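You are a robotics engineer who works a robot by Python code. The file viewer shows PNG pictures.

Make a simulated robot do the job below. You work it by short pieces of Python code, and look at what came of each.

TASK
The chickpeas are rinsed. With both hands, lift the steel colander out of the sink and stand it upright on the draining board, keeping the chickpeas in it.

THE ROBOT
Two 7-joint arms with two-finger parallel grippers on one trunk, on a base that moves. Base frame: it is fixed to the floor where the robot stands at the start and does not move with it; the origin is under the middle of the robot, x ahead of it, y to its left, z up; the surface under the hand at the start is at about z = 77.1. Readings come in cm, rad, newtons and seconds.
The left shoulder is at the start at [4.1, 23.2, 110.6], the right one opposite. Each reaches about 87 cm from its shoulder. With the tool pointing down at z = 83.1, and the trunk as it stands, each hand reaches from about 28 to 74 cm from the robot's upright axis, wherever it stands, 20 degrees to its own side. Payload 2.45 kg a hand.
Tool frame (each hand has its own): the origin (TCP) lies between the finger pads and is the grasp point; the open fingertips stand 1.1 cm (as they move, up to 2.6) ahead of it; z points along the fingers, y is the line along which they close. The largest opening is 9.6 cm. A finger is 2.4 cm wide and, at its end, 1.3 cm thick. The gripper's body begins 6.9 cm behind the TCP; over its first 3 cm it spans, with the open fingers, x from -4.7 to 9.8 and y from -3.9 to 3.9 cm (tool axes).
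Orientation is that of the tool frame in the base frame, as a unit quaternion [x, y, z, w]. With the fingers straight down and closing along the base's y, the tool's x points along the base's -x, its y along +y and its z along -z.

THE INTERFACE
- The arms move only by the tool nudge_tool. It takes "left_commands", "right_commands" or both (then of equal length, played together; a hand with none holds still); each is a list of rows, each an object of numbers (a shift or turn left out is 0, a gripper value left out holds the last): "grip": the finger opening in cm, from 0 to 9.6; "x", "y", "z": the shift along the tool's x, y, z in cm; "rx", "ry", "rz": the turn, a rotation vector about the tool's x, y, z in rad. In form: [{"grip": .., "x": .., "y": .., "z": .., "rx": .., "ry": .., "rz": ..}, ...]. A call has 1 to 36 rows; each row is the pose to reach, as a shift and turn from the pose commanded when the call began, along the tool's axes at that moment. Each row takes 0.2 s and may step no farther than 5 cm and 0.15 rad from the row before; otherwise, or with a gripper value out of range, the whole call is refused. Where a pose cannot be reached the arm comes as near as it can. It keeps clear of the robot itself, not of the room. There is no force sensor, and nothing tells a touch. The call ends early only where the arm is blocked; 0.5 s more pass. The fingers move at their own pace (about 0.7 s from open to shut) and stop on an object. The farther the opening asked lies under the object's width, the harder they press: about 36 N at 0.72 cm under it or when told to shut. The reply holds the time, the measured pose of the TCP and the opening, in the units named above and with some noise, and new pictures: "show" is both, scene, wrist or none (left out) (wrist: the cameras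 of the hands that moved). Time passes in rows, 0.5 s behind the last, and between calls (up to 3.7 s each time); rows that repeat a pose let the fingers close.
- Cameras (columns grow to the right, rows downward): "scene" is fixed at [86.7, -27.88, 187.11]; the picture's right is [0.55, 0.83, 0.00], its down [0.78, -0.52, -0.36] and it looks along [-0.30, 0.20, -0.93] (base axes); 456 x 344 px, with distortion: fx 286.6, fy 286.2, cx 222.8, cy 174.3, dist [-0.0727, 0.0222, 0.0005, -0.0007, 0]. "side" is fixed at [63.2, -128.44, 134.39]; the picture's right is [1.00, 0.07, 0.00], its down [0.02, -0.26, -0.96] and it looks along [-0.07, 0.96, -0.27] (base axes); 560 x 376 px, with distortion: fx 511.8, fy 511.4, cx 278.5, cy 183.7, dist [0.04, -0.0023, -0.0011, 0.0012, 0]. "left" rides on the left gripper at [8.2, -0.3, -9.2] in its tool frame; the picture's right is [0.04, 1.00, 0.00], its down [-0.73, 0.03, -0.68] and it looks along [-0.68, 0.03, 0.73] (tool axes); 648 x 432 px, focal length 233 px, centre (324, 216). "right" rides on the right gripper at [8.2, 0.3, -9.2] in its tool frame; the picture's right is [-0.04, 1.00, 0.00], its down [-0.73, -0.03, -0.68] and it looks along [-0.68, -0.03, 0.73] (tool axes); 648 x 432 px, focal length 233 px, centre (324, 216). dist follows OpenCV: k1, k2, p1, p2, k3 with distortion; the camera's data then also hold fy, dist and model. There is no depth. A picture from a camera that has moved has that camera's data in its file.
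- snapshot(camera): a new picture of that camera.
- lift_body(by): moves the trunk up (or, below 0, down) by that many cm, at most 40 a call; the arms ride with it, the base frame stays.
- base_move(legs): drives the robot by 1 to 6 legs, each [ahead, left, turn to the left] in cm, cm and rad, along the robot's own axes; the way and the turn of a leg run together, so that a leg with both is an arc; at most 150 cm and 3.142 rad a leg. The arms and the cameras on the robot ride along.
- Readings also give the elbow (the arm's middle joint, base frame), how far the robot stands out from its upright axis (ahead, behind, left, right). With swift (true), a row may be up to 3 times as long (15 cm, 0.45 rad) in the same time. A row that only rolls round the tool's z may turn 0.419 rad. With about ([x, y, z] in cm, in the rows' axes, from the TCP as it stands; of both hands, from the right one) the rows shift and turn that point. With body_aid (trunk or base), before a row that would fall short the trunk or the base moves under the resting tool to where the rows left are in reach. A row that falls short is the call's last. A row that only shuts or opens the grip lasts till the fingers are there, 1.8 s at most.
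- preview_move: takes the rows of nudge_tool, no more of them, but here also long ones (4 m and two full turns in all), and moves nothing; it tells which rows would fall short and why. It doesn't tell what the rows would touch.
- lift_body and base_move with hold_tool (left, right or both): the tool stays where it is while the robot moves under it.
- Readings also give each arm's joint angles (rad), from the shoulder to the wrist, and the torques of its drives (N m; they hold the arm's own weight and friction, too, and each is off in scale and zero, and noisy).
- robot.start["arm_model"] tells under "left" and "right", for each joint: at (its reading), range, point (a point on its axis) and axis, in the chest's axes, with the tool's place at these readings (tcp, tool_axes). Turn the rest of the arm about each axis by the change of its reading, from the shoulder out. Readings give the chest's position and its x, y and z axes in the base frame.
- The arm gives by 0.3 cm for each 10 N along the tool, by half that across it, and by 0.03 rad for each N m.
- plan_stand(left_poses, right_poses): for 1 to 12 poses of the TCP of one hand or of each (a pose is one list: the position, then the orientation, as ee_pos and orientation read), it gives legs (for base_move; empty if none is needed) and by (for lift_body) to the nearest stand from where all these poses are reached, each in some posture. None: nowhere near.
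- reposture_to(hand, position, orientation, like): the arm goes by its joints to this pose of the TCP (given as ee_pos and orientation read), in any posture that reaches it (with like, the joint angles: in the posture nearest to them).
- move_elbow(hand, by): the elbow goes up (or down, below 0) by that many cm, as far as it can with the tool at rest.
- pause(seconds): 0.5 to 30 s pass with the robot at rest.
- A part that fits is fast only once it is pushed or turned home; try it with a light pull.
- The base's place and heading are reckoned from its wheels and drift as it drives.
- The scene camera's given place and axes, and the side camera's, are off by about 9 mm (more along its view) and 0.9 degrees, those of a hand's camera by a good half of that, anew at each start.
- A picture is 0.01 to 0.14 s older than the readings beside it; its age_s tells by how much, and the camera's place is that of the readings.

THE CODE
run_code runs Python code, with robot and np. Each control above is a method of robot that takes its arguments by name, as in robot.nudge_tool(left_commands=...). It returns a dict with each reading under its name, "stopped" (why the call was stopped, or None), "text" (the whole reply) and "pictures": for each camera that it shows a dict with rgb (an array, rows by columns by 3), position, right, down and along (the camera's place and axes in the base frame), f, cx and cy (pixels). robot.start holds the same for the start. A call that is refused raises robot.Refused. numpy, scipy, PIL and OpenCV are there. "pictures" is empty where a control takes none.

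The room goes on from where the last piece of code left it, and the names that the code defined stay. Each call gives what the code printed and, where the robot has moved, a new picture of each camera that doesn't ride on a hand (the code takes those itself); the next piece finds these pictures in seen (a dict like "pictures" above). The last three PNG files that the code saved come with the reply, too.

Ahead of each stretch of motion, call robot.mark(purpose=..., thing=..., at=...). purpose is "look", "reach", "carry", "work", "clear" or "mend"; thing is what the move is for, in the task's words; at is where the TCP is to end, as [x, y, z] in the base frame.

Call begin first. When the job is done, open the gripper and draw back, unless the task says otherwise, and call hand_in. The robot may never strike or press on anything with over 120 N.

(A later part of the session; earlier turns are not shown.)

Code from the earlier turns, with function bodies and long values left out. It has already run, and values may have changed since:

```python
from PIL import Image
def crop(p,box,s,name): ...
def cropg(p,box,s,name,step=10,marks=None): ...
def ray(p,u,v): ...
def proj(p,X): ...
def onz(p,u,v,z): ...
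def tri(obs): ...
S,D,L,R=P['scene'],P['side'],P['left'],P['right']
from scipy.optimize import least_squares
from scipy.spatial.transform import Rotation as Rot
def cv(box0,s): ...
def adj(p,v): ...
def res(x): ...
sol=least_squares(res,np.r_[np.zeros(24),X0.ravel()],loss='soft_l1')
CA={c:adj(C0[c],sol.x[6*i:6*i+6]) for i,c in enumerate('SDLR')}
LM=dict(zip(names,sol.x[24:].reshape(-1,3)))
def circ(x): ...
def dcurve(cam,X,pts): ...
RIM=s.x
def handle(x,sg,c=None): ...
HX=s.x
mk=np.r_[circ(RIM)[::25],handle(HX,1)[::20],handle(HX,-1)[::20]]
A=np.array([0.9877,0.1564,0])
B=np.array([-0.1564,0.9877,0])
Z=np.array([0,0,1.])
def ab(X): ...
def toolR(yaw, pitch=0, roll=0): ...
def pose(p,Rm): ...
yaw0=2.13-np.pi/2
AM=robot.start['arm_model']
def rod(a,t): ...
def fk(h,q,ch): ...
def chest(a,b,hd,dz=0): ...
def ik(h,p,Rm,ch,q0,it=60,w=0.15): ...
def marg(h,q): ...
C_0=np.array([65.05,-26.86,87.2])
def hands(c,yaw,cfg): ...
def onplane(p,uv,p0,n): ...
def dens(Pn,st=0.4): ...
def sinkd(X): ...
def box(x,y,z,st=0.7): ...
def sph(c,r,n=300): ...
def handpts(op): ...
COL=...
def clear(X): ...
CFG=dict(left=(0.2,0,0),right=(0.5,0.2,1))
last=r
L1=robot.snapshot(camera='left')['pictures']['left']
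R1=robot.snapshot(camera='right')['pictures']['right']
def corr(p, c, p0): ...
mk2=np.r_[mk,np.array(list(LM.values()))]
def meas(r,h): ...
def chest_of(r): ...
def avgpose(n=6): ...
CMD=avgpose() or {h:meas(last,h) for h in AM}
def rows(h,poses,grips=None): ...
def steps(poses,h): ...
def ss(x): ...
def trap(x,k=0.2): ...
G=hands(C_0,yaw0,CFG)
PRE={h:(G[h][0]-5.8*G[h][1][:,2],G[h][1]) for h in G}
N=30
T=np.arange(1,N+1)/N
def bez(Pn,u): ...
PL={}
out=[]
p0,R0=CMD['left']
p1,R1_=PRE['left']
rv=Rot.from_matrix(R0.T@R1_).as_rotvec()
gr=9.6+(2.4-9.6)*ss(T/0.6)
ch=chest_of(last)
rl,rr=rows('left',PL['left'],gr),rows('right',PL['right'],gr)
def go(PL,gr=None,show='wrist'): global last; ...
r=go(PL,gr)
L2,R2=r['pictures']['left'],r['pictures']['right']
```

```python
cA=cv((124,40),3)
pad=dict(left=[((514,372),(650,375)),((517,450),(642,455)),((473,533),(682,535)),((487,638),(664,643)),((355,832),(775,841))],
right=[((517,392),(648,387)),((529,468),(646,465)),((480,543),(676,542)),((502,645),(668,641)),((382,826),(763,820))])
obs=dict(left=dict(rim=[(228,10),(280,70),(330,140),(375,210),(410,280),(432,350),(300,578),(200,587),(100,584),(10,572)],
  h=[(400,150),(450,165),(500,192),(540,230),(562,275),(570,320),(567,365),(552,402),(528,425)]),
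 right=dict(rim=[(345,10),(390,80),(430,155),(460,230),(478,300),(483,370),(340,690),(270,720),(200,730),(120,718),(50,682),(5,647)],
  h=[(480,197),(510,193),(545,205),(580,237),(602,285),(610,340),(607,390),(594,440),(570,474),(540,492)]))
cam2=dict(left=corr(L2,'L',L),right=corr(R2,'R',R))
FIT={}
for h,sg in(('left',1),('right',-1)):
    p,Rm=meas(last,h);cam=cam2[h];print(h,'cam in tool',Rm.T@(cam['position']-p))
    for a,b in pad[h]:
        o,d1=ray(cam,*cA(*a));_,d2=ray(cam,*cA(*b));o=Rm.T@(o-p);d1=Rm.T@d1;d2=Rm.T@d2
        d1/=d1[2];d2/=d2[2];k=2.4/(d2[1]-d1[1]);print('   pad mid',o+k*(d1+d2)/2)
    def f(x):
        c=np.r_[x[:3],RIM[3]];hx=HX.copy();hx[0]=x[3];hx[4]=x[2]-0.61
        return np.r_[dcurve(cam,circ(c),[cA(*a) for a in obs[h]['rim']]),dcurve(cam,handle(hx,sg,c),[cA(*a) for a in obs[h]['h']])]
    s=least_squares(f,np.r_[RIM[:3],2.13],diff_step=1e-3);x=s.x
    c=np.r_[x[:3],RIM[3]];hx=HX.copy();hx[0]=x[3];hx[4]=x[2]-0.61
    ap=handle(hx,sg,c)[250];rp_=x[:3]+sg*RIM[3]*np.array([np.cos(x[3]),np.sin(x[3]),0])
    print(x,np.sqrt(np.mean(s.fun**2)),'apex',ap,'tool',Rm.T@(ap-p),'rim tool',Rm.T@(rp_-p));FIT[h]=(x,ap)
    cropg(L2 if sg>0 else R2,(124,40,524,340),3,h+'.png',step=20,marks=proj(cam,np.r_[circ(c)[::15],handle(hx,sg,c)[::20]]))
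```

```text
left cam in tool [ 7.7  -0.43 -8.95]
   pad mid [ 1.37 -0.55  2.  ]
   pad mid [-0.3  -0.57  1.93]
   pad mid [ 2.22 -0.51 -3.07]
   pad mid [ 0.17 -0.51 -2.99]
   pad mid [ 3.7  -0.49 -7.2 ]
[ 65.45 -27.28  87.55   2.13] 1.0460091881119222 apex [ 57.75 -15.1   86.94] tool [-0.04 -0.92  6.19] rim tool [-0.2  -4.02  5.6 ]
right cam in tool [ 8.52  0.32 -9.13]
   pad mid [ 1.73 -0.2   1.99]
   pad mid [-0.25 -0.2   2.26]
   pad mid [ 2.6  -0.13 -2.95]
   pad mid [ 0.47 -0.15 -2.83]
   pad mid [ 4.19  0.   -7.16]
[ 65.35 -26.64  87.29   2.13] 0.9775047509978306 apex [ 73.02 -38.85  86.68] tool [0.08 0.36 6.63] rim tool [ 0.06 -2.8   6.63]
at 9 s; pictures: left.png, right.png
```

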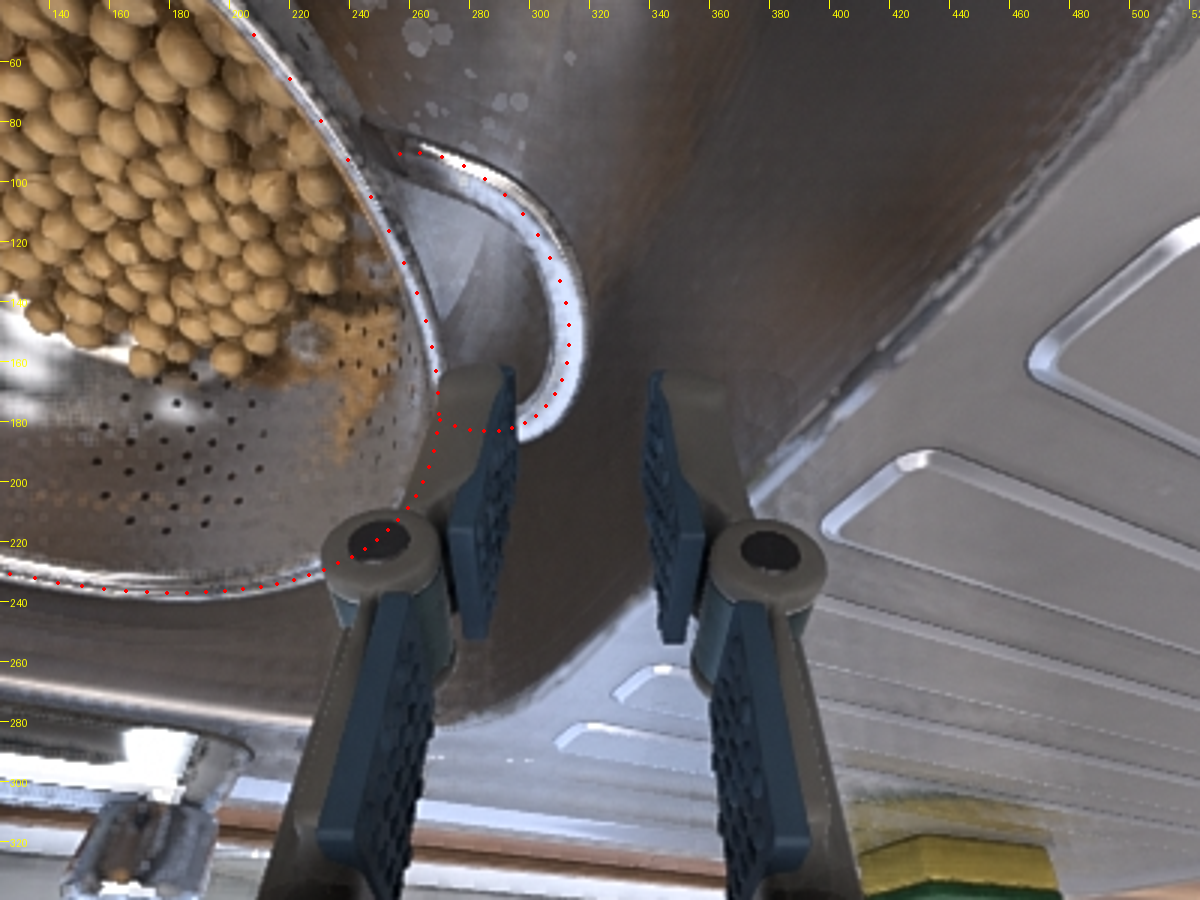

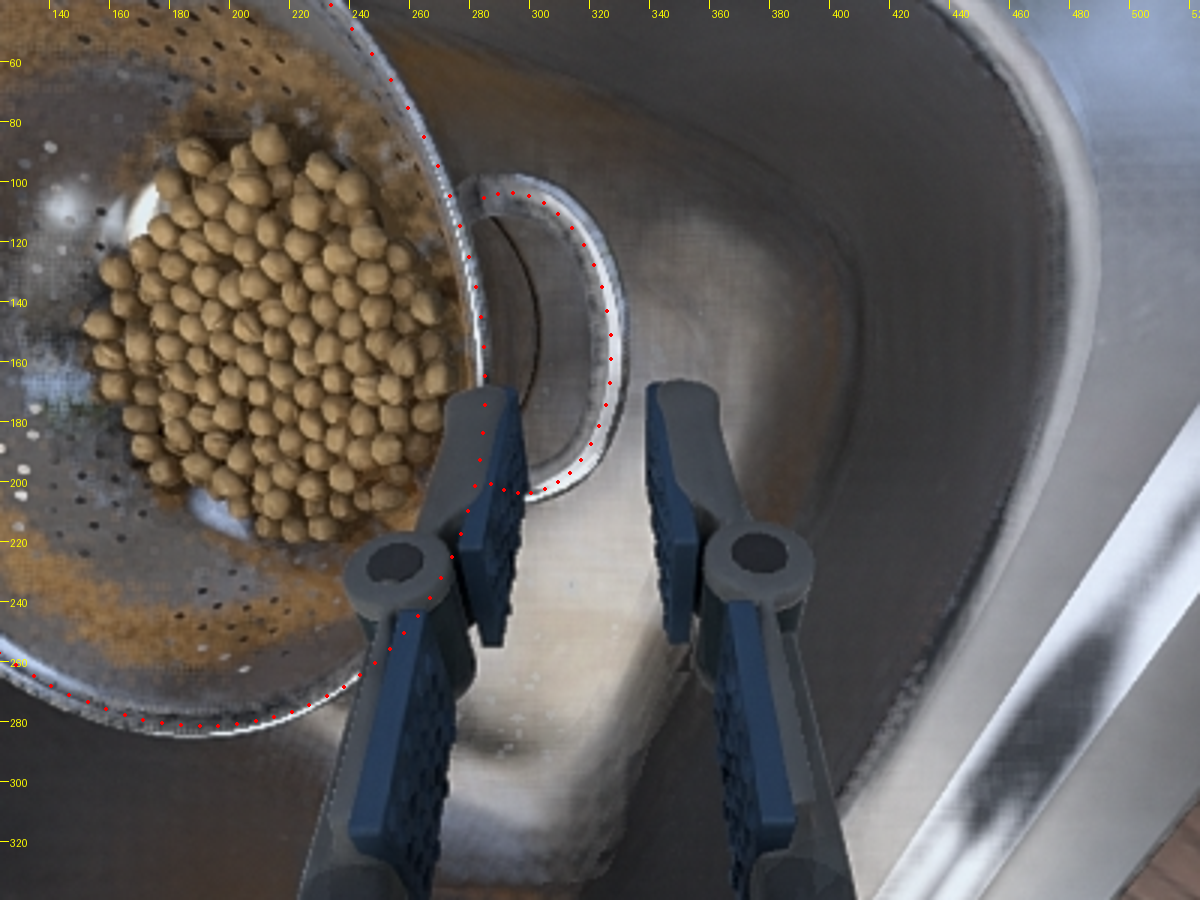

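```python
CMD={h:meas(last,h) for h in AM}
dl=dict(left=np.array([0,-0.36,5.3]),right=np.array([0.1,0.55,5.65]))
N=9;T=np.arange(1,N+1)/N
PL={h:[(CMD[h][0]+CMD[h][1]@(dl[h]*[ss(x/0.4),ss(x/0.4),ss(x)]),CMD[h][1]) for x in T] for h in AM}
robot.mark(purpose='reach',thing='handles of the steel colander',at=[float(v) for v in PL['right'][-1][0]])
r=go(PL,[2.0]*N)
L3,R3=r['pictures']['left'],r['pictures']['right']
cropg(L3,(174,90,474,330),4,'a.png',step=20)
cropg(R3,(174,90,474,330),4,'b.png',step=20)
```

```text
t: 11.4
left_ee_pos: [57.42, -14.74, 87.8]
left_orientation: [-0.273, 0.957, 0.027, 0.094]
left_opening: 2.02
left_joint angles: [1.895, 0.012, -1.936, 1.356, -1.471, 1.297, -1.424]
left_joint torques: [20.32, 4.48, 7.83, -2.86, -0.43, -0.09, 0.1]
left_elbow: [36.73, 9.11, 116.75]
right_ee_pos: [73.0, -39.42, 87.38]
right_orientation: [0.934, 0.242, 0.209, -0.159]
right_opening: 2.0
right_joint angles: [1.902, 0.862, -2.101, 1.295, -1.047, 0.796, -0.147]
right_joint torques: [19.17, -2.55, 7.16, -3.38, 0.11, -0.41, -0.1]
right_elbow: [37.84, -59.8, 114.24]
left joints allow a turn about the tool's z of: [1.571, -4.712]
right joints allow a turn about the tool's z of: [3.316, -2.793]
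trunk travel left (down, up): [-27.5, 29.2]
robot x, y, heading: [2.42, -16.83, 0.155]
stands out: [71.6, 28.9, 29.4, 55.5]
chest position: [5.35, -16.92, 110.35]
chest axes: [[0.9826, 0.1519, -0.1073], [-0.1525, 0.9883, 0.0026], [0.1065, 0.0138, 0.9942]]
left err [ 0.14 -0.   -0.  ] [-0.03  0.11  0.  ]
right err [ 0.18 -0.03 -0.12] [ 0.02  0.02 -0.11]
at 11 s; pictures: scene, side, a.png, b.png
```

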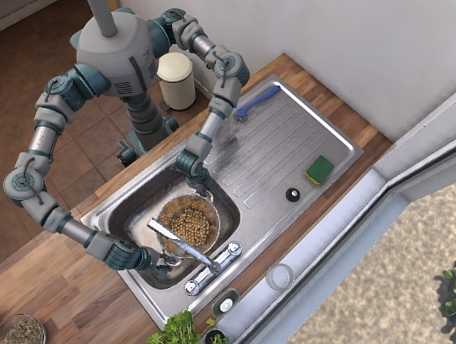

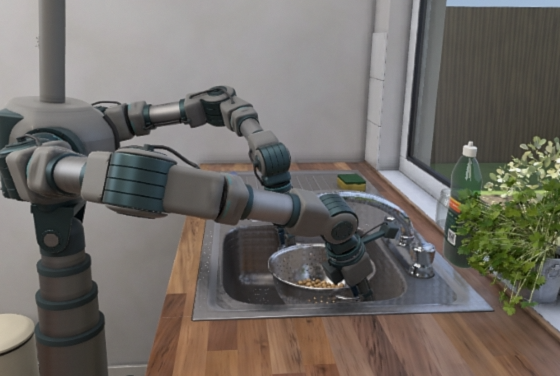

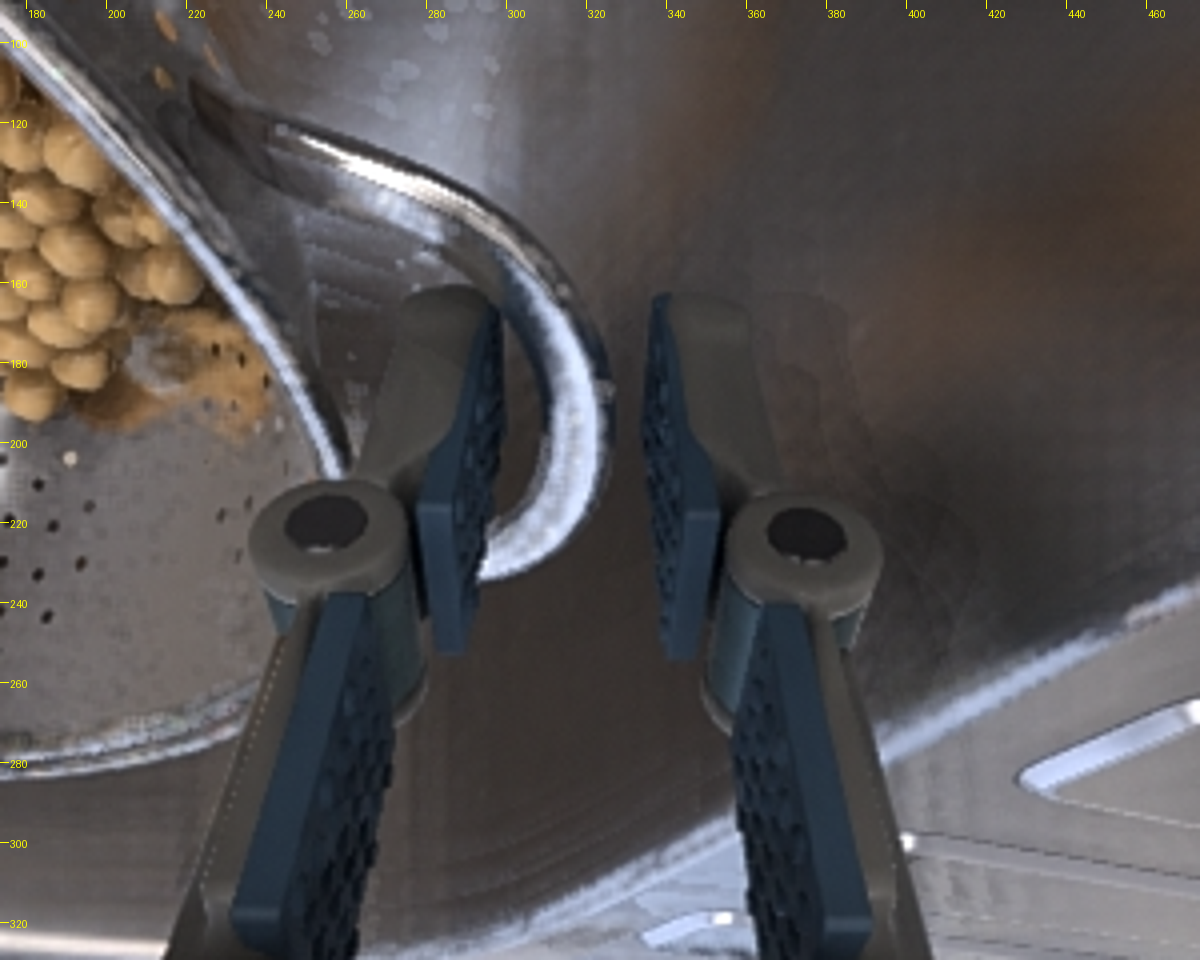

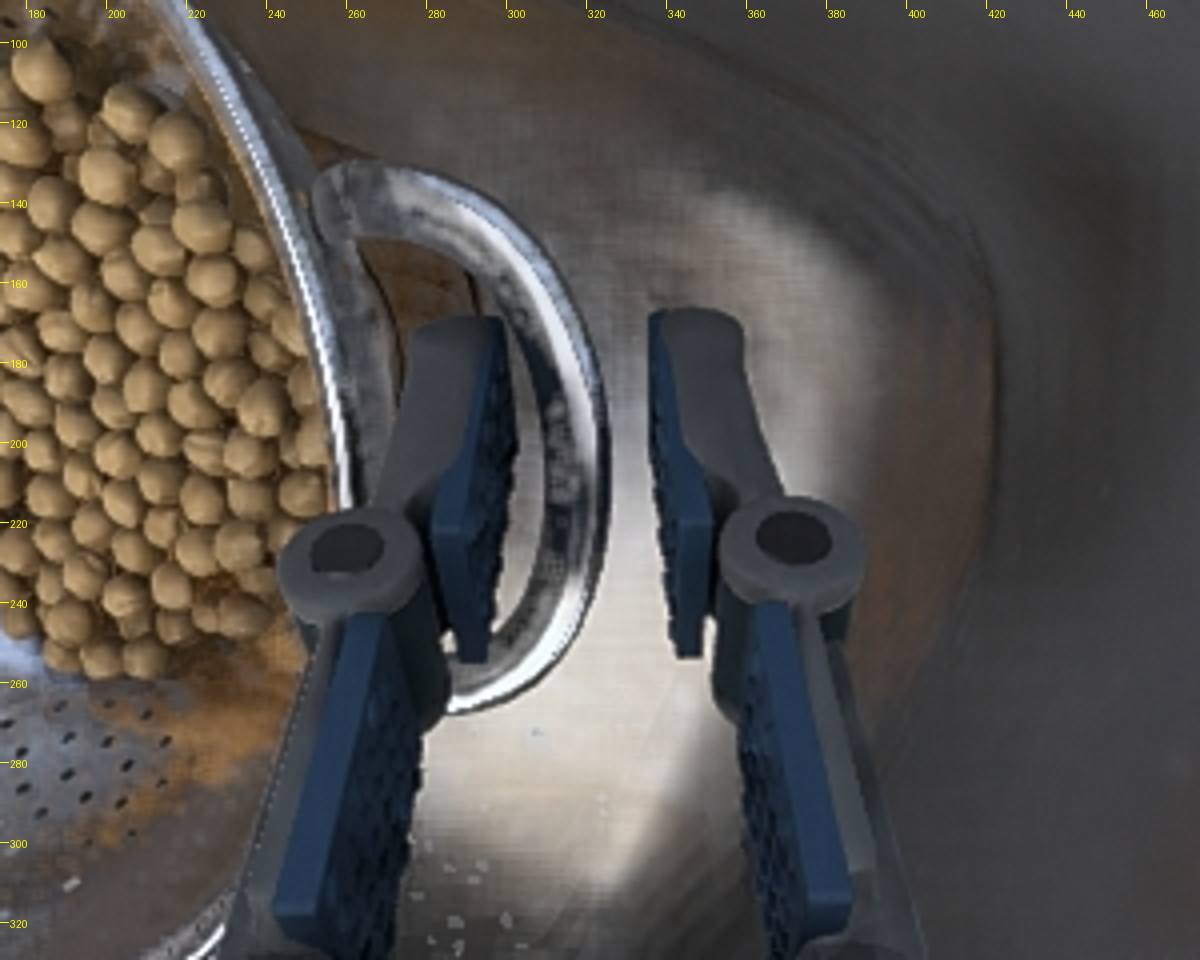

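```python
robot.mark(purpose='reach',thing='handles of the steel colander',at=[73.0,-39.4,87.4])
r=go({h:[CMD[h]] for h in AM},[0.0])
L4,R4=r['pictures']['left'],r['pictures']['right']
cropg(L4,(174,90,474,330),3,'a.png',step=20)
cropg(R4,(174,90,474,330),3,'b.png',step=20)
```

```text
t: 12.2
left_ee_pos: [57.49, -14.71, 87.79]
left_orientation: [-0.278, 0.955, 0.028, 0.095]
left_opening: 0.76
left_joint angles: [1.894, 0.009, -1.937, 1.347, -1.47, 1.299, -1.417]
left_joint torques: [19.82, 2.63, 7.89, -1.15, 0.14, 0.1, -0.27]
left_elbow: [37.06, 9.36, 116.66]
right_ee_pos: [72.62, -39.38, 87.39]
right_orientation: [0.93, 0.252, 0.208, -0.166]
right_opening: 0.86
right_joint angles: [1.894, 0.869, -2.089, 1.295, -1.035, 0.799, -0.178]
right_joint torques: [19.24, -2.93, 8.38, -5.03, 0.35, -1.14, 0.46]
right_elbow: [37.45, -59.89, 114.35]
left joints allow a turn about the tool's z of: [1.571, -4.712]
right joints allow a turn about the tool's z of: [3.316, -2.793]
trunk travel left (down, up): [-27.5, 29.2]
robot x, y, heading: [2.42, -16.83, 0.155]
stands out: [71.5, 28.9, 29.4, 55.6]
chest position: [5.35, -16.93, 110.35]
chest axes: [[0.9825, 0.1519, -0.1073], [-0.1525, 0.9883, 0.0027], [0.1065, 0.0137, 0.9942]]
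left err [ 0.21  0.03 -0.01] [ 0.06 -0.01  0.62]
right err [-0.2   0.01 -0.11] [0.58 0.04 1.26]
at 12 s; pictures: scene, side, a.png, b.png
```

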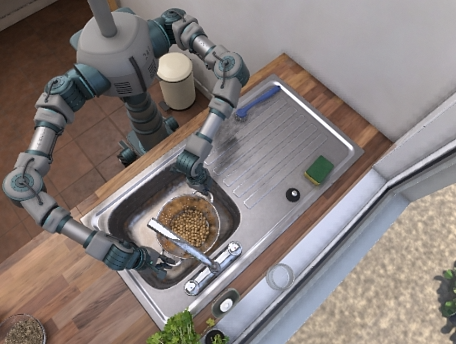

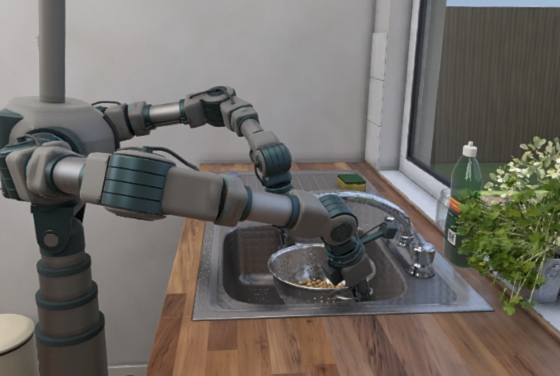

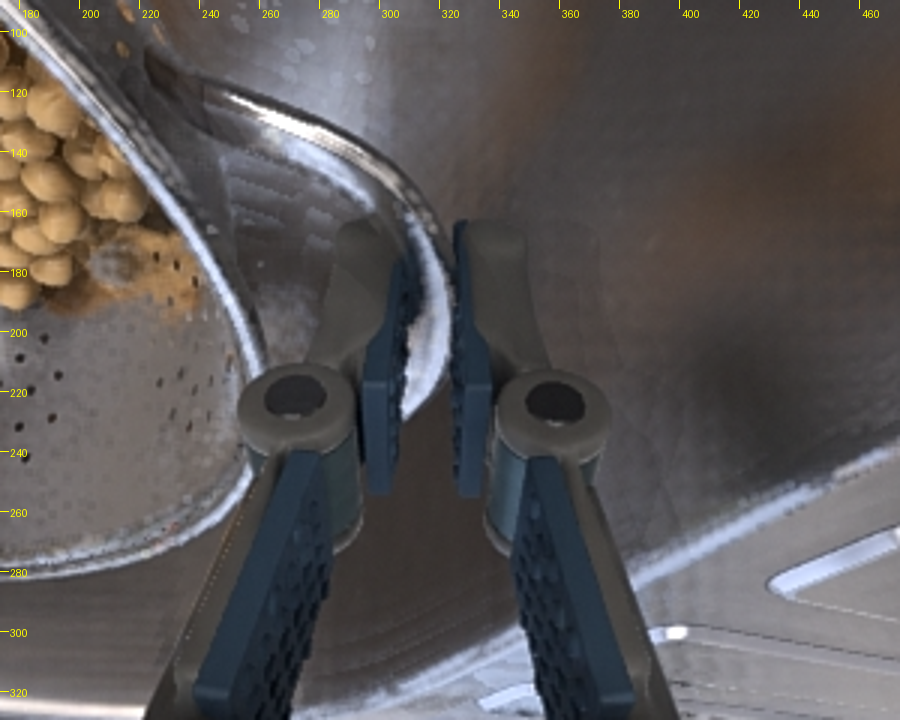

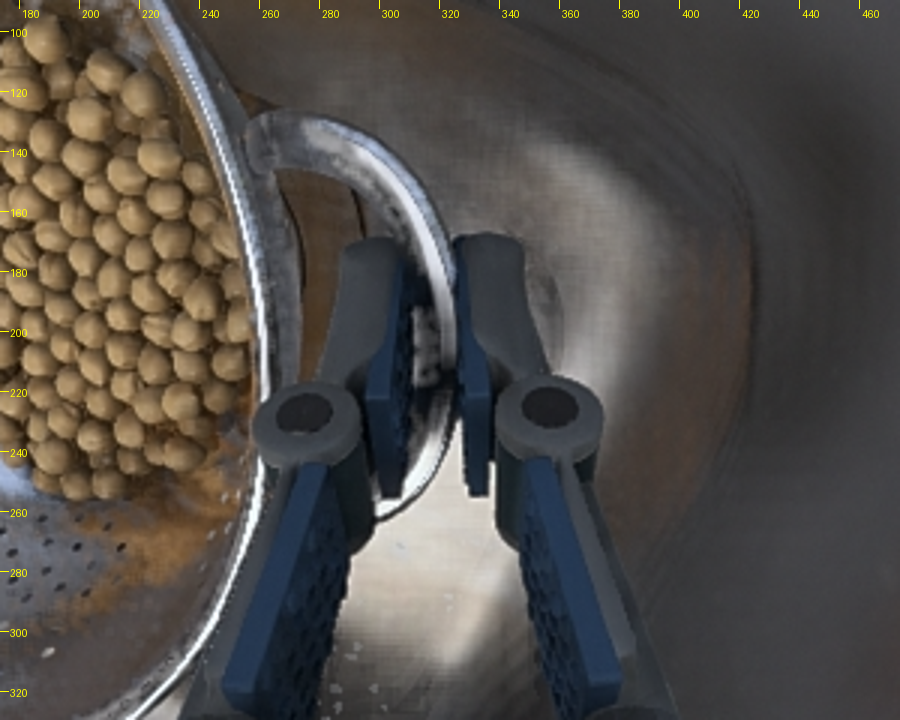

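```python
from scipy.optimize import minimize
from scipy.interpolate import BSpline
Cg=np.array([65.25,-26.85,87.0]);cg=ab(Cg)
M0={h:meas(last,h) for h in AM}
# hand poses to hold: mostly the measured ones, which eases the small load between the hands
H0={h:(CMD[h][0]+(M0[h][0]-CMD[h][0]-np.array([0.16,0,-0.06]))*0.7,Rot.from_rotvec(0.7*Rot.from_matrix(M0[h][1]@CMD[h][1].T).as_rotvec()).as_matrix()@CMD[h][1]) for h in AM}
def carry(w):
    a,b,l,yw=w;c=a*A+b*B+(Cg[2]+l)*Z;Rz=Rot.from_rotvec([0,0,yw-yaw0]).as_matrix()
    return c,{h:(c+Rz@(H0[h][0]-Cg),Rz@H0[h][1]) for h in AM}
HP=handpts(0.9)[::3]
def clr(w):
    c,H=carry(w);X=COL@Rot.from_rotvec([0,0,w[3]]).as_matrix().T+c
    o=list(clear(X))
    for h in H: o+=list(clear(HP@H[h][1].T+H[h][0]))
    return np.array(o)
def spl(Wc):
    k=3;n=len(Wc);kn=np.r_[[0]*k,np.linspace(0,1,n-k+1),[1]*k];return BSpline(kn,Wc,k)
Wc0=np.array([[cg[0],cg[1],0,yaw0],[cg[0],cg[1],3,yaw0],[54.5,-37,6.5,0.35],[50.3,-33.5,10,0.12],[49.3,-29.5,14.5,0.04],[48.5,-28,18,0.04],[52,-14,18.3,0.12],[57.6,-2,18,0.157],[57.6,-2,15.3,0.157]])
def build(x): Wc=Wc0.copy();Wc[2:6]+=x.reshape(4,4)*[1,1,1,0.07];return Wc
us=np.linspace(0.12,0.75,22)
def cost(x):
    sp=spl(build(x));c=np.array([clr(sp(u)) for u in us])
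    return np.sum(np.clip(3.5-c,0,None)**3)+0.03*np.sum(x**2)
o=minimize(cost,np.zeros(16),method='L-BFGS-B',options=dict(eps=0.05,maxiter=25),bounds=[(-4,4),(-4,4),(-3,3),(-1.5,1.5)]*4)
Wc=build(o.x);print(Wc);sp=spl(Wc)
for u in np.linspace(0,1,26): print(sp(u),clr(sp(u)))
```

```text
[[ 60.25 -36.72   0.     0.56]
 [ 60.25 -36.72   3.     0.56]
 [ 55.02 -39.53   8.22   0.4 ]
 [ 51.93 -32.46   9.56   0.13]
 [ 49.63 -29.97  14.38   0.05]
 [ 48.51 -29.5   19.31   0.04]
 [ 52.   -14.    18.3    0.12]
 [ 57.6   -2.    18.     0.16]
 [ 57.6   -2.    15.3    0.16]]
[ 60.25 -36.72   0.     0.56] [ 7.06  3.61  0.67 13.71 16.24  1.52  5.96  5.51  1.1 ]
[ 59.84 -36.92   2.08   0.55] [ 5.89  3.11  1.24 14.19 16.57  2.13  5.63  7.23  1.76]
[ 58.82 -37.33   3.97   0.51] [ 5.83  3.94  2.4  14.76 17.41  2.52  5.11  9.54  3.42]
[ 57.45 -37.68   5.61   0.46] [ 6.74  5.42  4.21 15.47 18.51  3.12  4.47 11.73  4.72]
[ 56.03 -37.7    6.95   0.4 ] [ 6.96  7.11  4.92 16.12 19.62  3.86  3.94 14.03  5.46]
[ 54.81 -37.16   7.94   0.34] [ 6.86  8.58  5.12 16.82 20.54  4.13  3.65 16.05  6.17]
[ 53.81 -36.15   8.67   0.28] [ 5.85  9.64  4.62 17.75 21.29  4.32  3.5  17.79  7.31]
[ 52.99 -34.9    9.28   0.22] [ 4.89 10.22  4.17 18.88 21.97  4.82  3.86 19.35  8.68]
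[ 52.28 -33.62   9.9    0.17] [ 4.19 10.8   3.6  20.03 22.68  5.44  4.01 20.78 10.11]
[ 51.64 -32.51  10.67   0.13] [ 3.68 11.43  3.3  21.05 23.47  6.21  4.57 22.08 11.1 ]
[ 51.05 -31.65  11.61   0.1 ] [ 3.31 12.14  3.21 21.91 24.35  7.15  5.54 23.24 11.57]
[ 50.51 -30.99  12.68   0.08] [ 3.08 12.92  3.09 22.65 25.05  8.22  5.87 24.28 12.1 ]
[ 50.04 -30.5   13.82   0.07] [ 3.07 13.72  3.29 23.31 25.7   9.36  6.13 25.2  12.29]
[ 49.63 -30.14  14.98   0.06] [ 3.24 14.4   3.06 23.9  26.33 10.53  6.44 26.02 12.73]
[ 49.31 -29.77  16.12   0.05] [ 3.66 14.98  3.27 24.55 26.97 11.66  6.67 26.71 13.36]
[ 49.13 -29.17  17.13   0.05] [ 4.24 15.46  3.61 25.41 27.65 12.67  6.76 27.22 14.08]
[ 49.14 -28.09  17.94   0.05] [ 4.71 15.79  3.94 26.65 28.43 13.48  6.73 27.52 14.79]
[ 49.39 -26.31  18.46   0.06] [ 5.58 15.95  4.36 28.45 29.38 14.    6.65 27.61 15.43]
[ 49.89 -23.74  18.68   0.07] [ 7.12 16.04  4.58 30.85 30.6  14.22  7.14 27.15 15.99]
[ 50.67 -20.53  18.68   0.09] [ 9.44 16.23  4.58 33.73 32.17 14.22  8.65 25.79 16.58]
[ 51.73 -16.87  18.54   0.1 ] [12.44 16.7   4.44 37.01 34.08 14.08 10.78 24.37 17.15]
[ 53.06 -12.91  18.36   0.12] [15.84 17.56  4.26 40.52 36.32 13.9  13.05 22.79 15.01]
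[54.6  -8.94 18.15  0.13] [19.22 18.79  4.05 44.01 38.74 13.69 16.05 21.65 13.65]
[56.06 -5.44 17.72  0.15] [22.17 20.14  3.62 47.07 40.98 13.26 18.83 21.09 12.52]
[57.17 -2.95 16.84  0.15] [24.27 20.59  2.74 49.14 42.33 12.38 20.74 20.83 11.46]
[57.6  -2.   15.3   0.16] [25.14 20.36  1.2  49.73 42.45 10.84 21.24 20.45  9.92]
at 12 s; pictures: none, as the robot has not moved
```

```python
uu=np.linspace(0,1,600);ww=sp(uu);sl=np.r_[0,np.cumsum(np.linalg.norm(np.diff(ww*[1,1,1,14.4],axis=0),axis=1))]
def seg(u0,u1,N,k=0.25):
    s0,s1=np.interp([u0,u1],uu,sl);U=np.interp(s0+(s1-s0)*trap(np.arange(1,N+1)/N,k),sl,uu)
    Hs=[carry(sp(u))[1] for u in U];return {h:[H[h] for H in Hs] for h in AM}
full=seg(0,1,36)
pv=robot.preview_move(left_commands=rows('left',full['left']),right_commands=rows('right',full['right']))['text'];print(pv)
if 'every row is in reach' in pv:
    robot.mark(purpose='carry',thing='steel colander',at=[float(v) for v in carry([57.6,-2,13.9,0.157])[1]['right'][0]])
    r=go(seg(0,0.16,9,0.35))
    L5,R5=r['pictures']['left'],r['pictures']['right']
    im=np.concatenate([np.concatenate([L4['rgb'],R4['rgb']],1),np.concatenate([L5['rgb'],R5['rgb']],1)],0);Image.fromarray(im).save('a.png')
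    D5=robot.snapshot(camera='side')['pictures']['side']
    c,_=carry(sp(0.16))
    cropg(D5,(200,130,450,330),5,'b.png',marks=proj(CA['D'],circ(np.r_[c[:2],c[2]+0.7,11.3])[::25]))
```

```text
every row is in reach
t: 14.5
left_ee_pos: [55.45, -15.24, 94.69]
left_orientation: [-0.205, 0.974, 0.024, 0.098]
left_opening: 0.76
left_joint angles: [1.995, 0.058, -1.85, 1.449, -1.419, 1.374, -1.529]
left_joint torques: [20.16, 3.21, 9.46, -2.95, -0.31, -0.65, 0.02]
left_elbow: [36.02, 10.52, 120.42]
right_ee_pos: [66.64, -42.09, 94.33]
right_orientation: [0.947, 0.182, 0.218, -0.15]
right_opening: 0.81
right_joint angles: [2.133, 1.089, -2.136, 1.651, -1.276, 0.874, 0.215]
right_joint torques: [16.92, -6.42, 9.9, -3.32, 0.49, -1.23, 0.24]
right_elbow: [31.61, -65.68, 117.19]
left joints allow a turn about the tool's z of: [1.396, -4.887]
right joints allow a turn about the tool's z of: [2.793, -3.142]
trunk travel left (down, up): [-27.5, 29.2]
robot x, y, heading: [2.42, -16.83, 0.155]
stands out: [64.5, 28.9, 29.4, 60.4]
chest position: [5.43, -17.09, 110.58]
chest axes: [[0.9828, 0.152, -0.1054], [-0.1525, 0.9883, 0.0033], [0.1046, 0.0129, 0.9944]]
left err [ 0.19  0.02 -0.09] [ 0.41 -0.05  0.37]
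right err [ 0.09 -0.11 -0.08] [0.12 0.2  0.68]
at 14 s; pictures: scene, side, a.png, b.png
```

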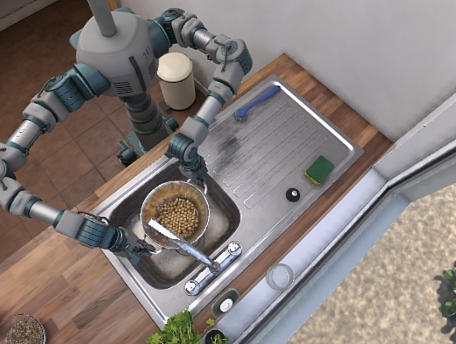

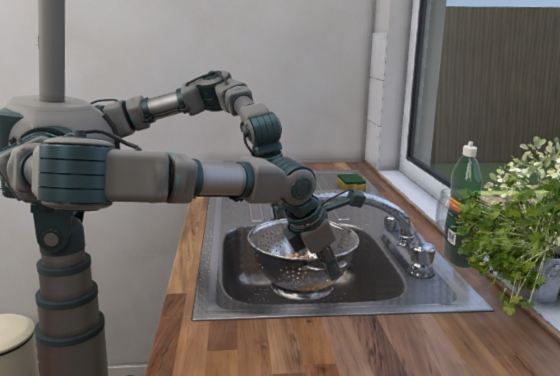

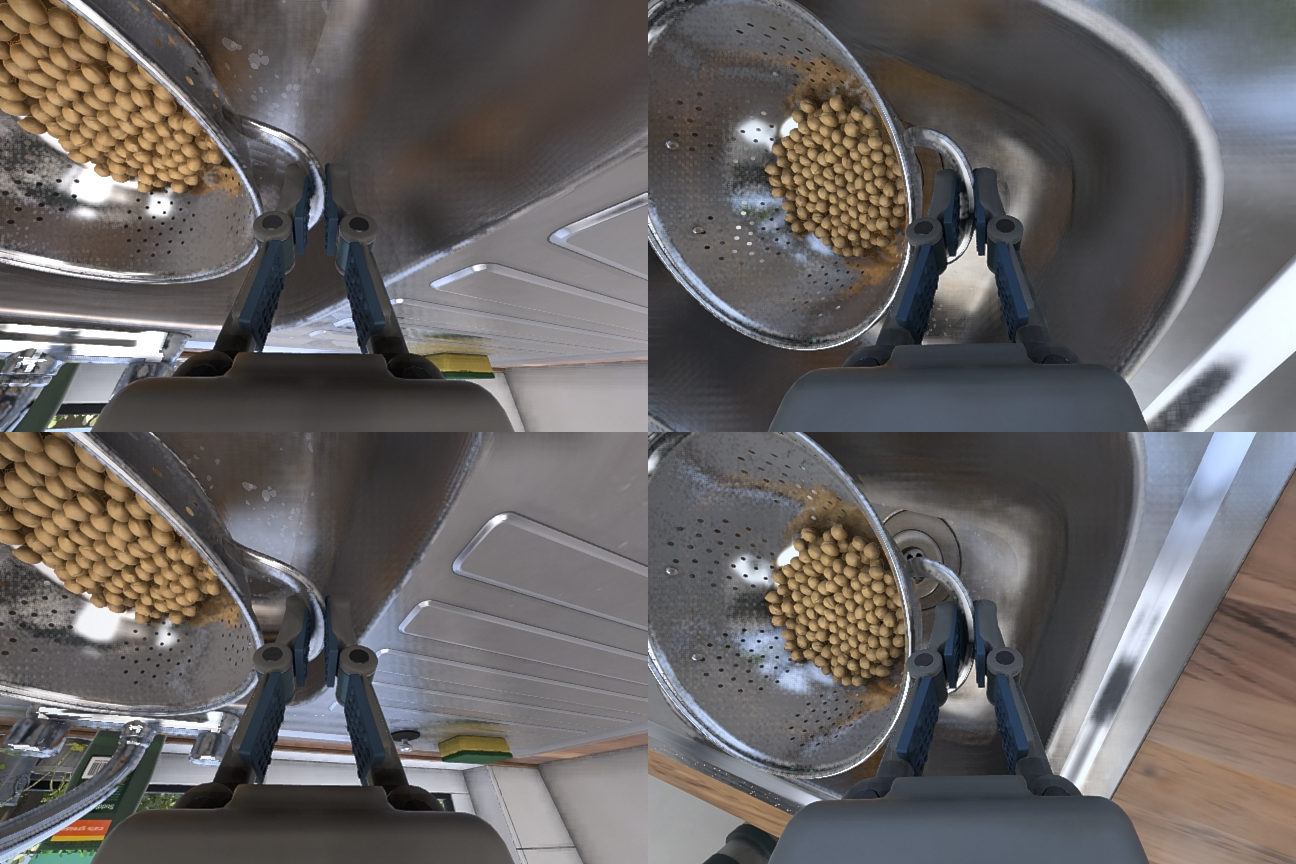

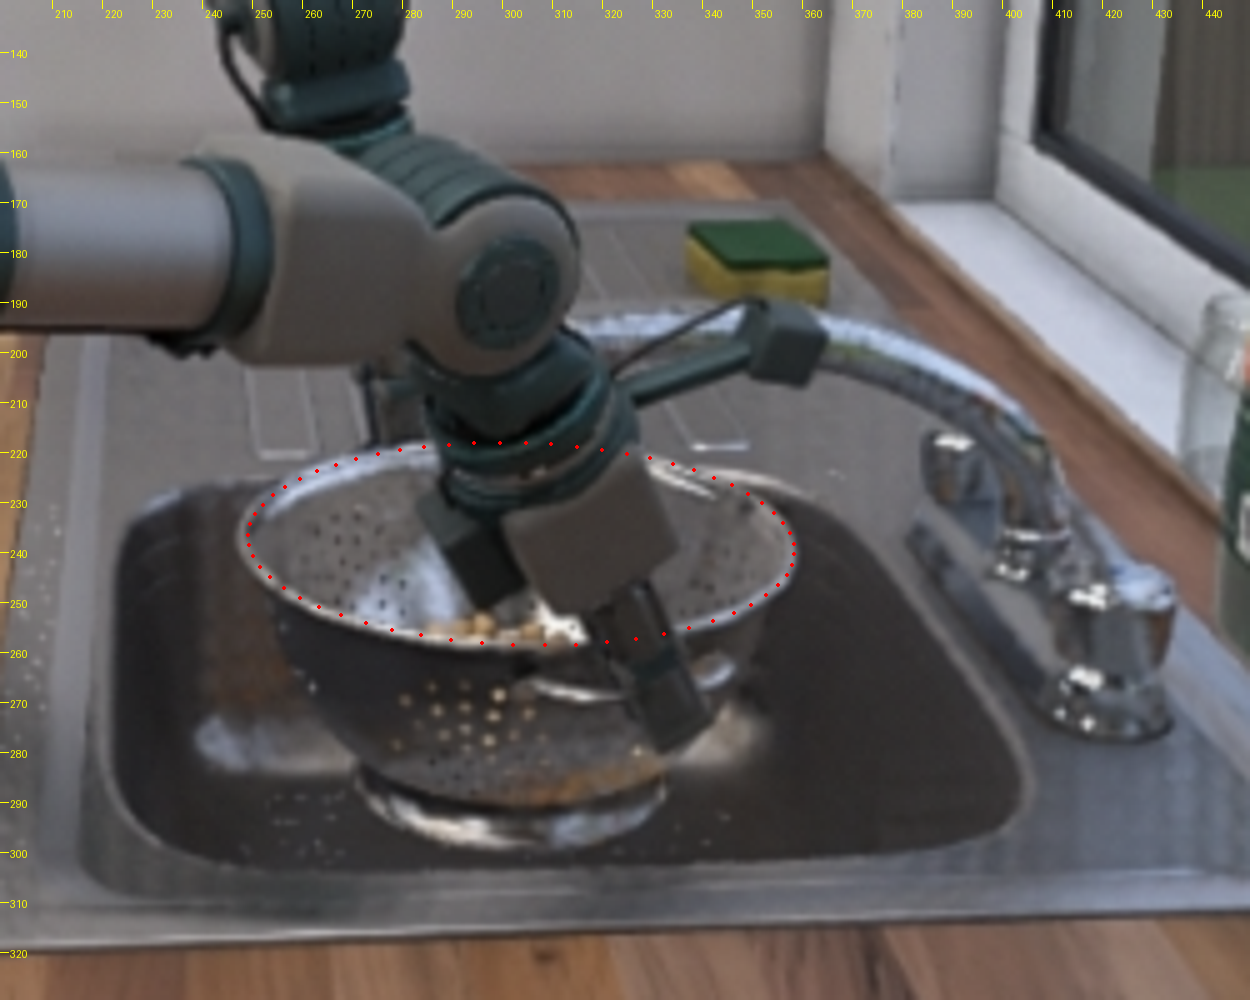

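```python
dC=cv((200,130),5)
foot=[dC(*a) for a in [(357,790),(375,812),(420,835),(500,849),(580,843),(640,822),(665,797)]]
c,_=carry(sp(0.16))
s=least_squares(lambda x:dcurve(CA['D'],circ(np.r_[x[0],c[1],x[1],x[2]]),foot),[c[0],84,6.5],diff_step=1e-3)
print(c,s.x,s.fun,'foot z at rest',s.x[1]-sp(0.16)[2])
print(robot.preview_move(**{h+'_commands':rows(h,p) for h,p in seg(0.16,1,30).items()})['text'],[steps(p,h) for h,p in seg(0.16,1,30).items()])
```

```text
[ 61.24 -28.47  93.95] [61.03 83.71  6.74] [0.15 0.15 0.17 0.03 0.21 0.02 0.16] foot z at rest 76.76253912915611
every row is in reach [(np.float64(2.072216943169296), 0.05360973977546655), (np.float64(2.3502221368522807), 0.05360973977546653)]
at 14 s; pictures: scene, side
```

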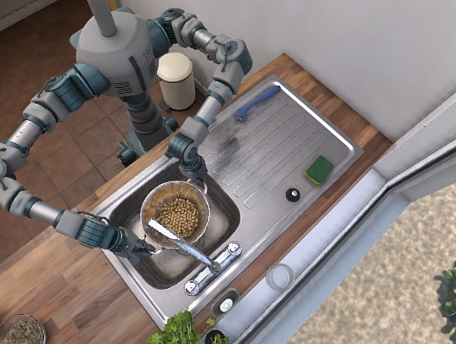

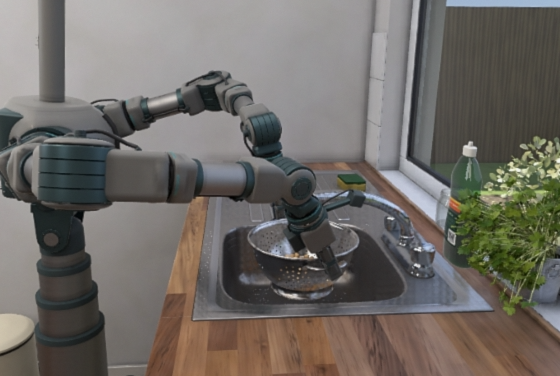

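```python
r=go(seg(0.16,1,32,0.22))
L6,R6=r['pictures']['left'],r['pictures']['right']
im=np.concatenate([np.concatenate([L5['rgb'],R5['rgb']],1),np.concatenate([L6['rgb'],R6['rgb']],1)],0);Image.fromarray(im).save('a.png')
D6=robot.snapshot(camera='side')['pictures']['side'];S6=robot.snapshot(camera='scene')['pictures']['scene']
c,_=carry(sp(1))
cropg(D6,(200,90,400,240),6,'b.png',marks=proj(CA['D'],np.r_[circ(np.r_[c[:2],c[2]+0.7,11.3])[::25],circ(np.r_[c[:2],c[2]-10.2,6.74])[750::25]]))
cropg(S6,(170,60,370,240),5,'c.png',marks=proj(CA['S'],circ(np.r_[c[:2],c[2]+0.7,11.3])[::25]))
```

```text
t: 21.4
left_ee_pos: [54.55, 21.43, 103.21]
left_orientation: [-0.086, 0.991, 0.007, 0.099]
left_opening: 0.76
left_joint angles: [2.093, 0.878, -1.806, 1.592, -1.435, 1.506, -2.428]
left_joint torques: [18.66, -1.96, 10.08, -0.78, 0.2, -0.39, -0.12]
left_elbow: [21.46, 34.31, 120.26]
right_ee_pos: [59.09, -7.24, 102.94]
right_orientation: [0.962, 0.065, 0.234, -0.122]
right_opening: 0.81
right_joint angles: [2.162, 0.335, -1.902, 1.691, -1.578, 1.044, 1.415]
right_joint torques: [19.24, 1.22, 8.17, -7.02, -1.02, -0.49, 0.31]
right_elbow: [40.9, -43.18, 126.02]
left joints allow a turn about the tool's z of: [0.524, -5.411]
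right joints allow a turn about the tool's z of: [1.571, -4.363]
trunk travel left (down, up): [-27.5, 29.2]
robot x, y, heading: [2.42, -16.83, 0.155]
stands out: [61.6, 28.8, 55.5, 38.6]
chest position: [5.22, -16.41, 110.87]
chest axes: [[0.9832, 0.1515, -0.1021], [-0.1525, 0.9883, -0.0019], [0.1006, 0.0174, 0.9948]]
left err [-0.1   0.13  0.07] [-0.2  -0.07  0.67]
right err [0.06 0.12 0.18] [0.13 0.24 0.86]
at 21 s; pictures: scene, side, a.png, b.png, c.png
```

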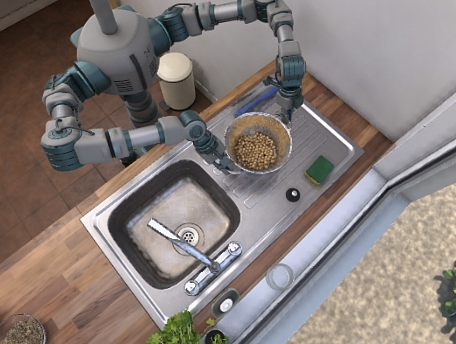

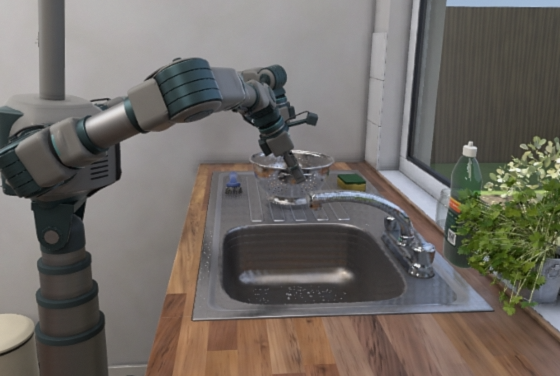

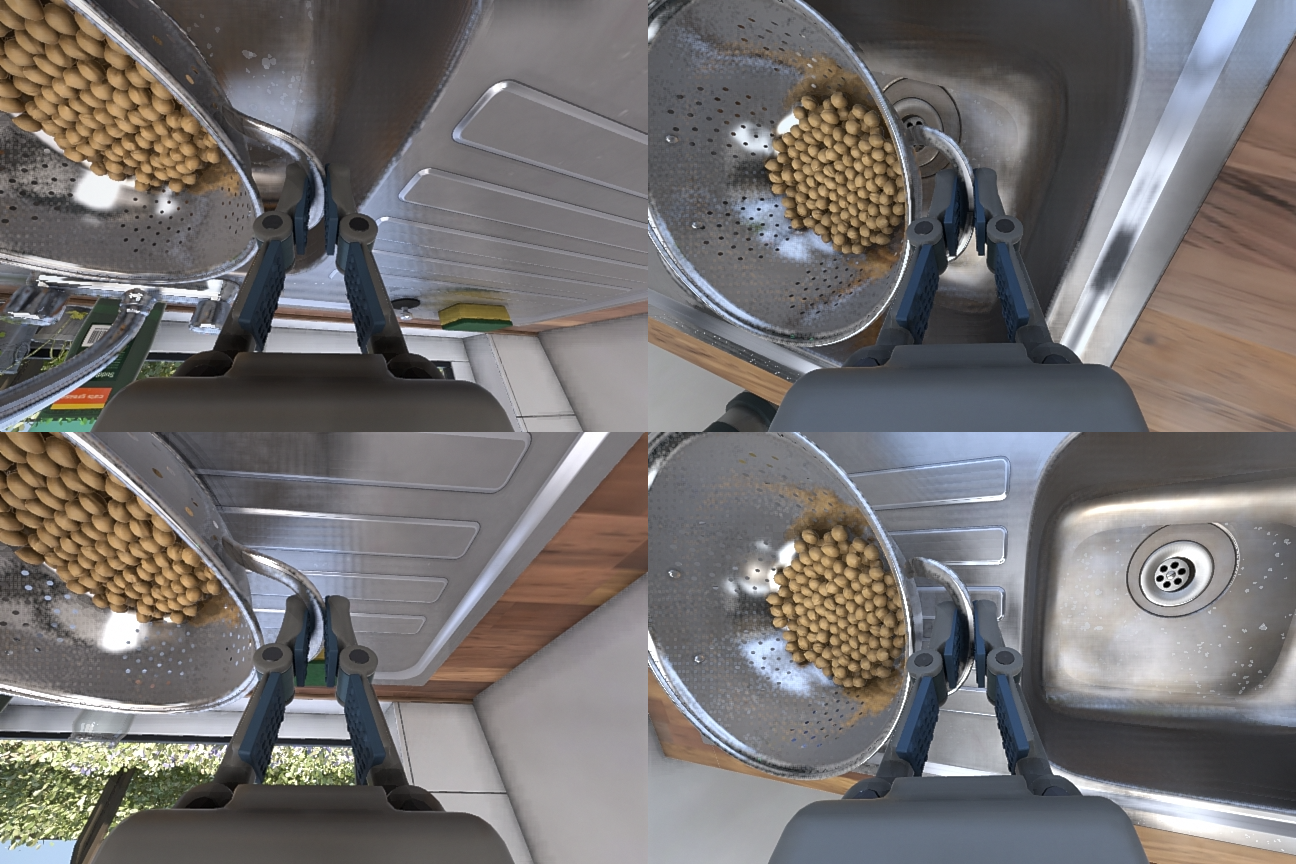

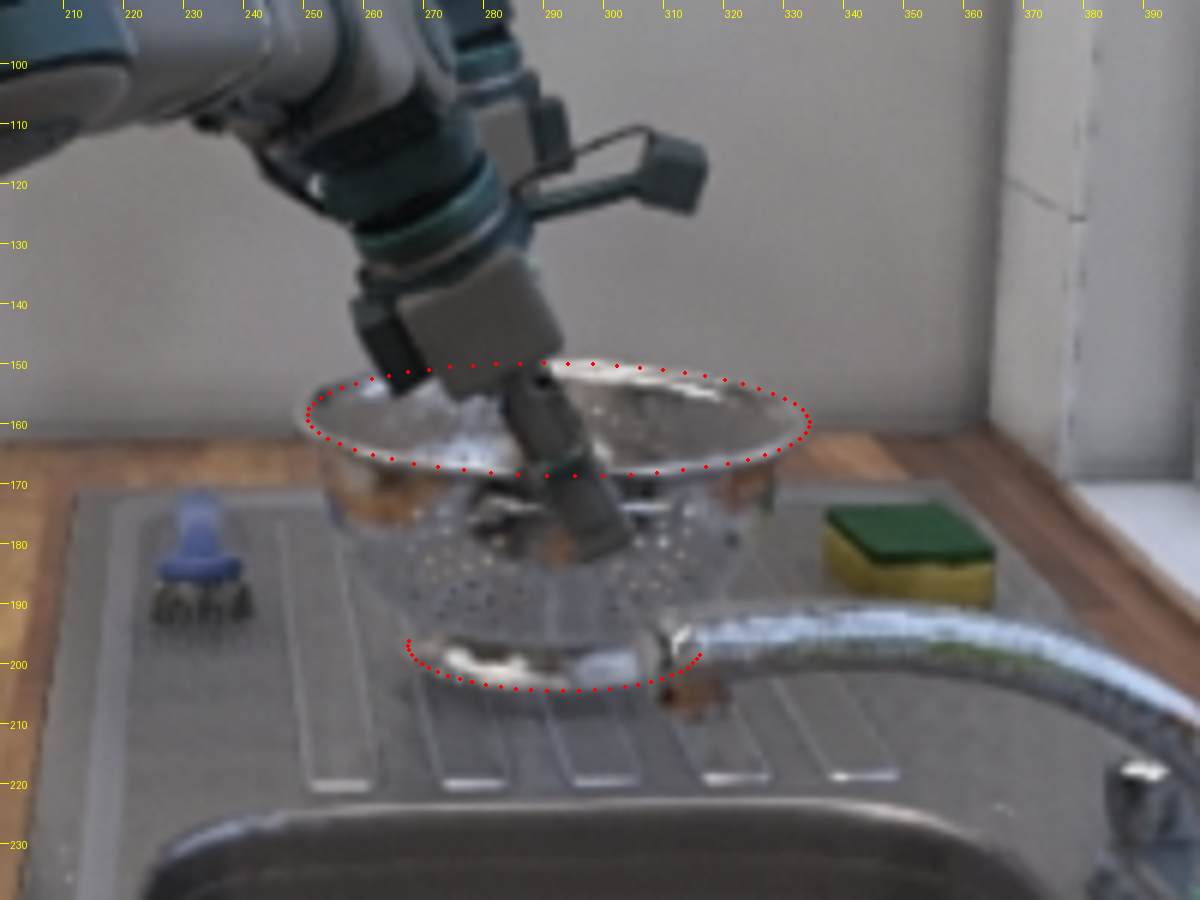

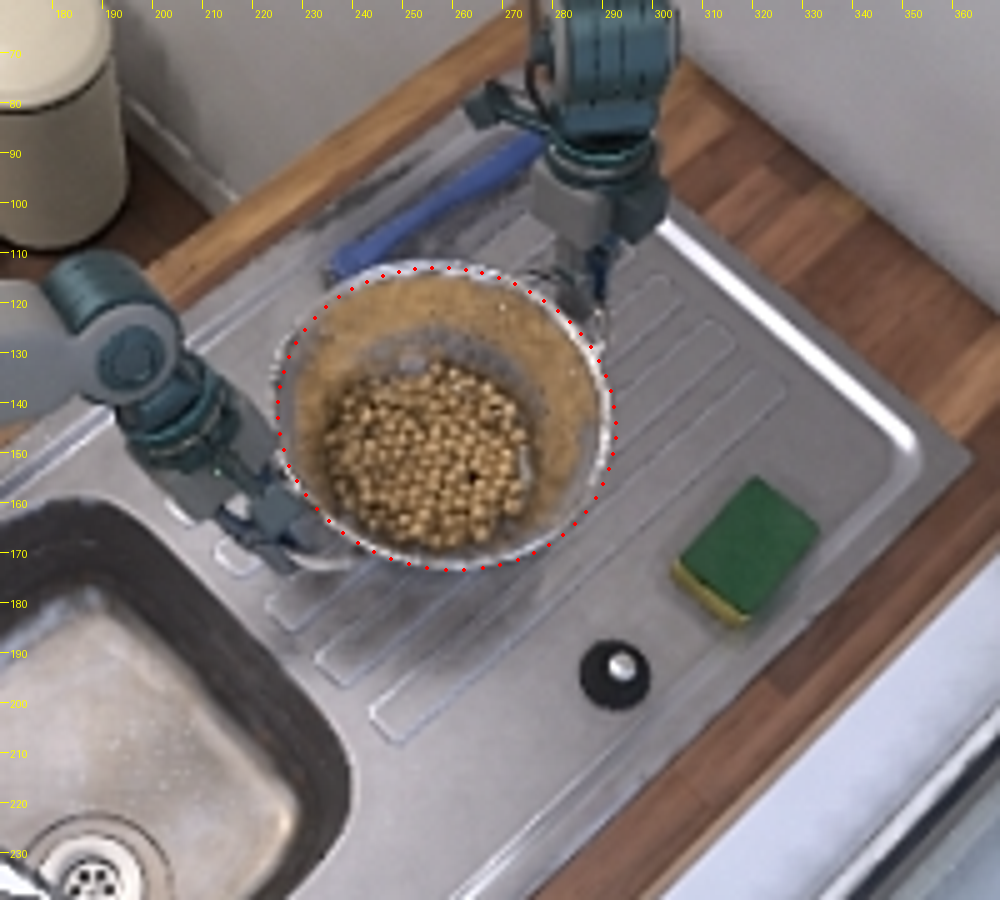

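```python
tq0={h:np.array(last[h+'_joint torques']) for h in AM}
N=6;Hs=[carry([57.6,-2,15.3-1.4*ss(x),0.157])[1] for x in np.arange(1,N+1)/N]
r=go({h:[H[h] for H in Hs] for h in AM})
for h in AM:
    pp,RR,pts,axs=fk(h,np.array(last[h+'_joint angles']),chest_of(last));J=np.cross(axs,pp-pts)/100
    dt=np.array(last[h+'_joint torques'])-tq0[h];print(h,dt,'force change on hand',-np.linalg.lstsq(J,dt,rcond=None)[0])
L7,R7=r['pictures']['left'],r['pictures']['right']
im=np.concatenate([np.concatenate([L6['rgb'],R6['rgb']],1),np.concatenate([L7['rgb'],R7['rgb']],1)],0);Image.fromarray(im).save('a.png')
D7=robot.snapshot(camera='side')['pictures']['side']
c=Hs[-1]['left'][0]*0+carry([57.6,-2,13.9,0.157])[0]
cropg(D7,(230,130,360,230),9,'b.png',marks=proj(CA['D'],np.r_[circ(np.r_[c[:2],c[2]+0.7,11.3])[::25],circ(np.r_[c[:2],90.95,6.74])[750::25]]))
```

```text
t: 22.9
left_ee_pos: [54.55, 21.41, 102.43]
left_orientation: [-0.086, 0.991, 0.007, 0.102]
left_opening: 0.76
left_joint angles: [2.087, 0.881, -1.826, 1.6, -1.442, 1.477, -2.426]
left_joint torques: [12.36, -2.02, 5.58, 0.18, 0.86, 0.25, -0.16]
left_elbow: [21.11, 33.98, 119.89]
right_ee_pos: [58.91, -7.26, 102.04]
right_orientation: [0.961, 0.066, 0.238, -0.124]
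right_opening: 0.81
right_joint angles: [2.162, 0.33, -1.936, 1.7, -1.595, 1.009, 1.436]
right_joint torques: [13.69, -0.92, 4.18, -4.94, 0.04, 0.27, 0.28]
right_elbow: [40.99, -43.1, 125.72]
left joints allow a turn about the tool's z of: [0.524, -5.411]
right joints allow a turn about the tool's z of: [1.571, -4.363]
trunk travel left (down, up): [-27.5, 29.2]
robot x, y, heading: [2.43, -16.82, 0.155]
stands out: [61.4, 28.8, 55.5, 38.5]
chest position: [5.13, -16.5, 111.04]
chest axes: [[0.9835, 0.1516, -0.0989], [-0.1525, 0.9883, -0.0012], [0.0976, 0.0162, 0.9951]]
left err [-0.1   0.11  0.69] [-0.17 -0.41  0.67]
right err [-0.12  0.1   0.68] [ 0.37 -0.23  0.98]
left [-6.3  -0.06 -4.5   0.96  0.66  0.64 -0.04] force change on hand [ 0.3   0.52 11.99]
right [-5.55 -2.14 -3.99  2.08  1.06  0.76 -0.03] force change on hand [ 0.33 -0.99 10.97]
at 23 s; pictures: scene, side, a.png, b.png
```

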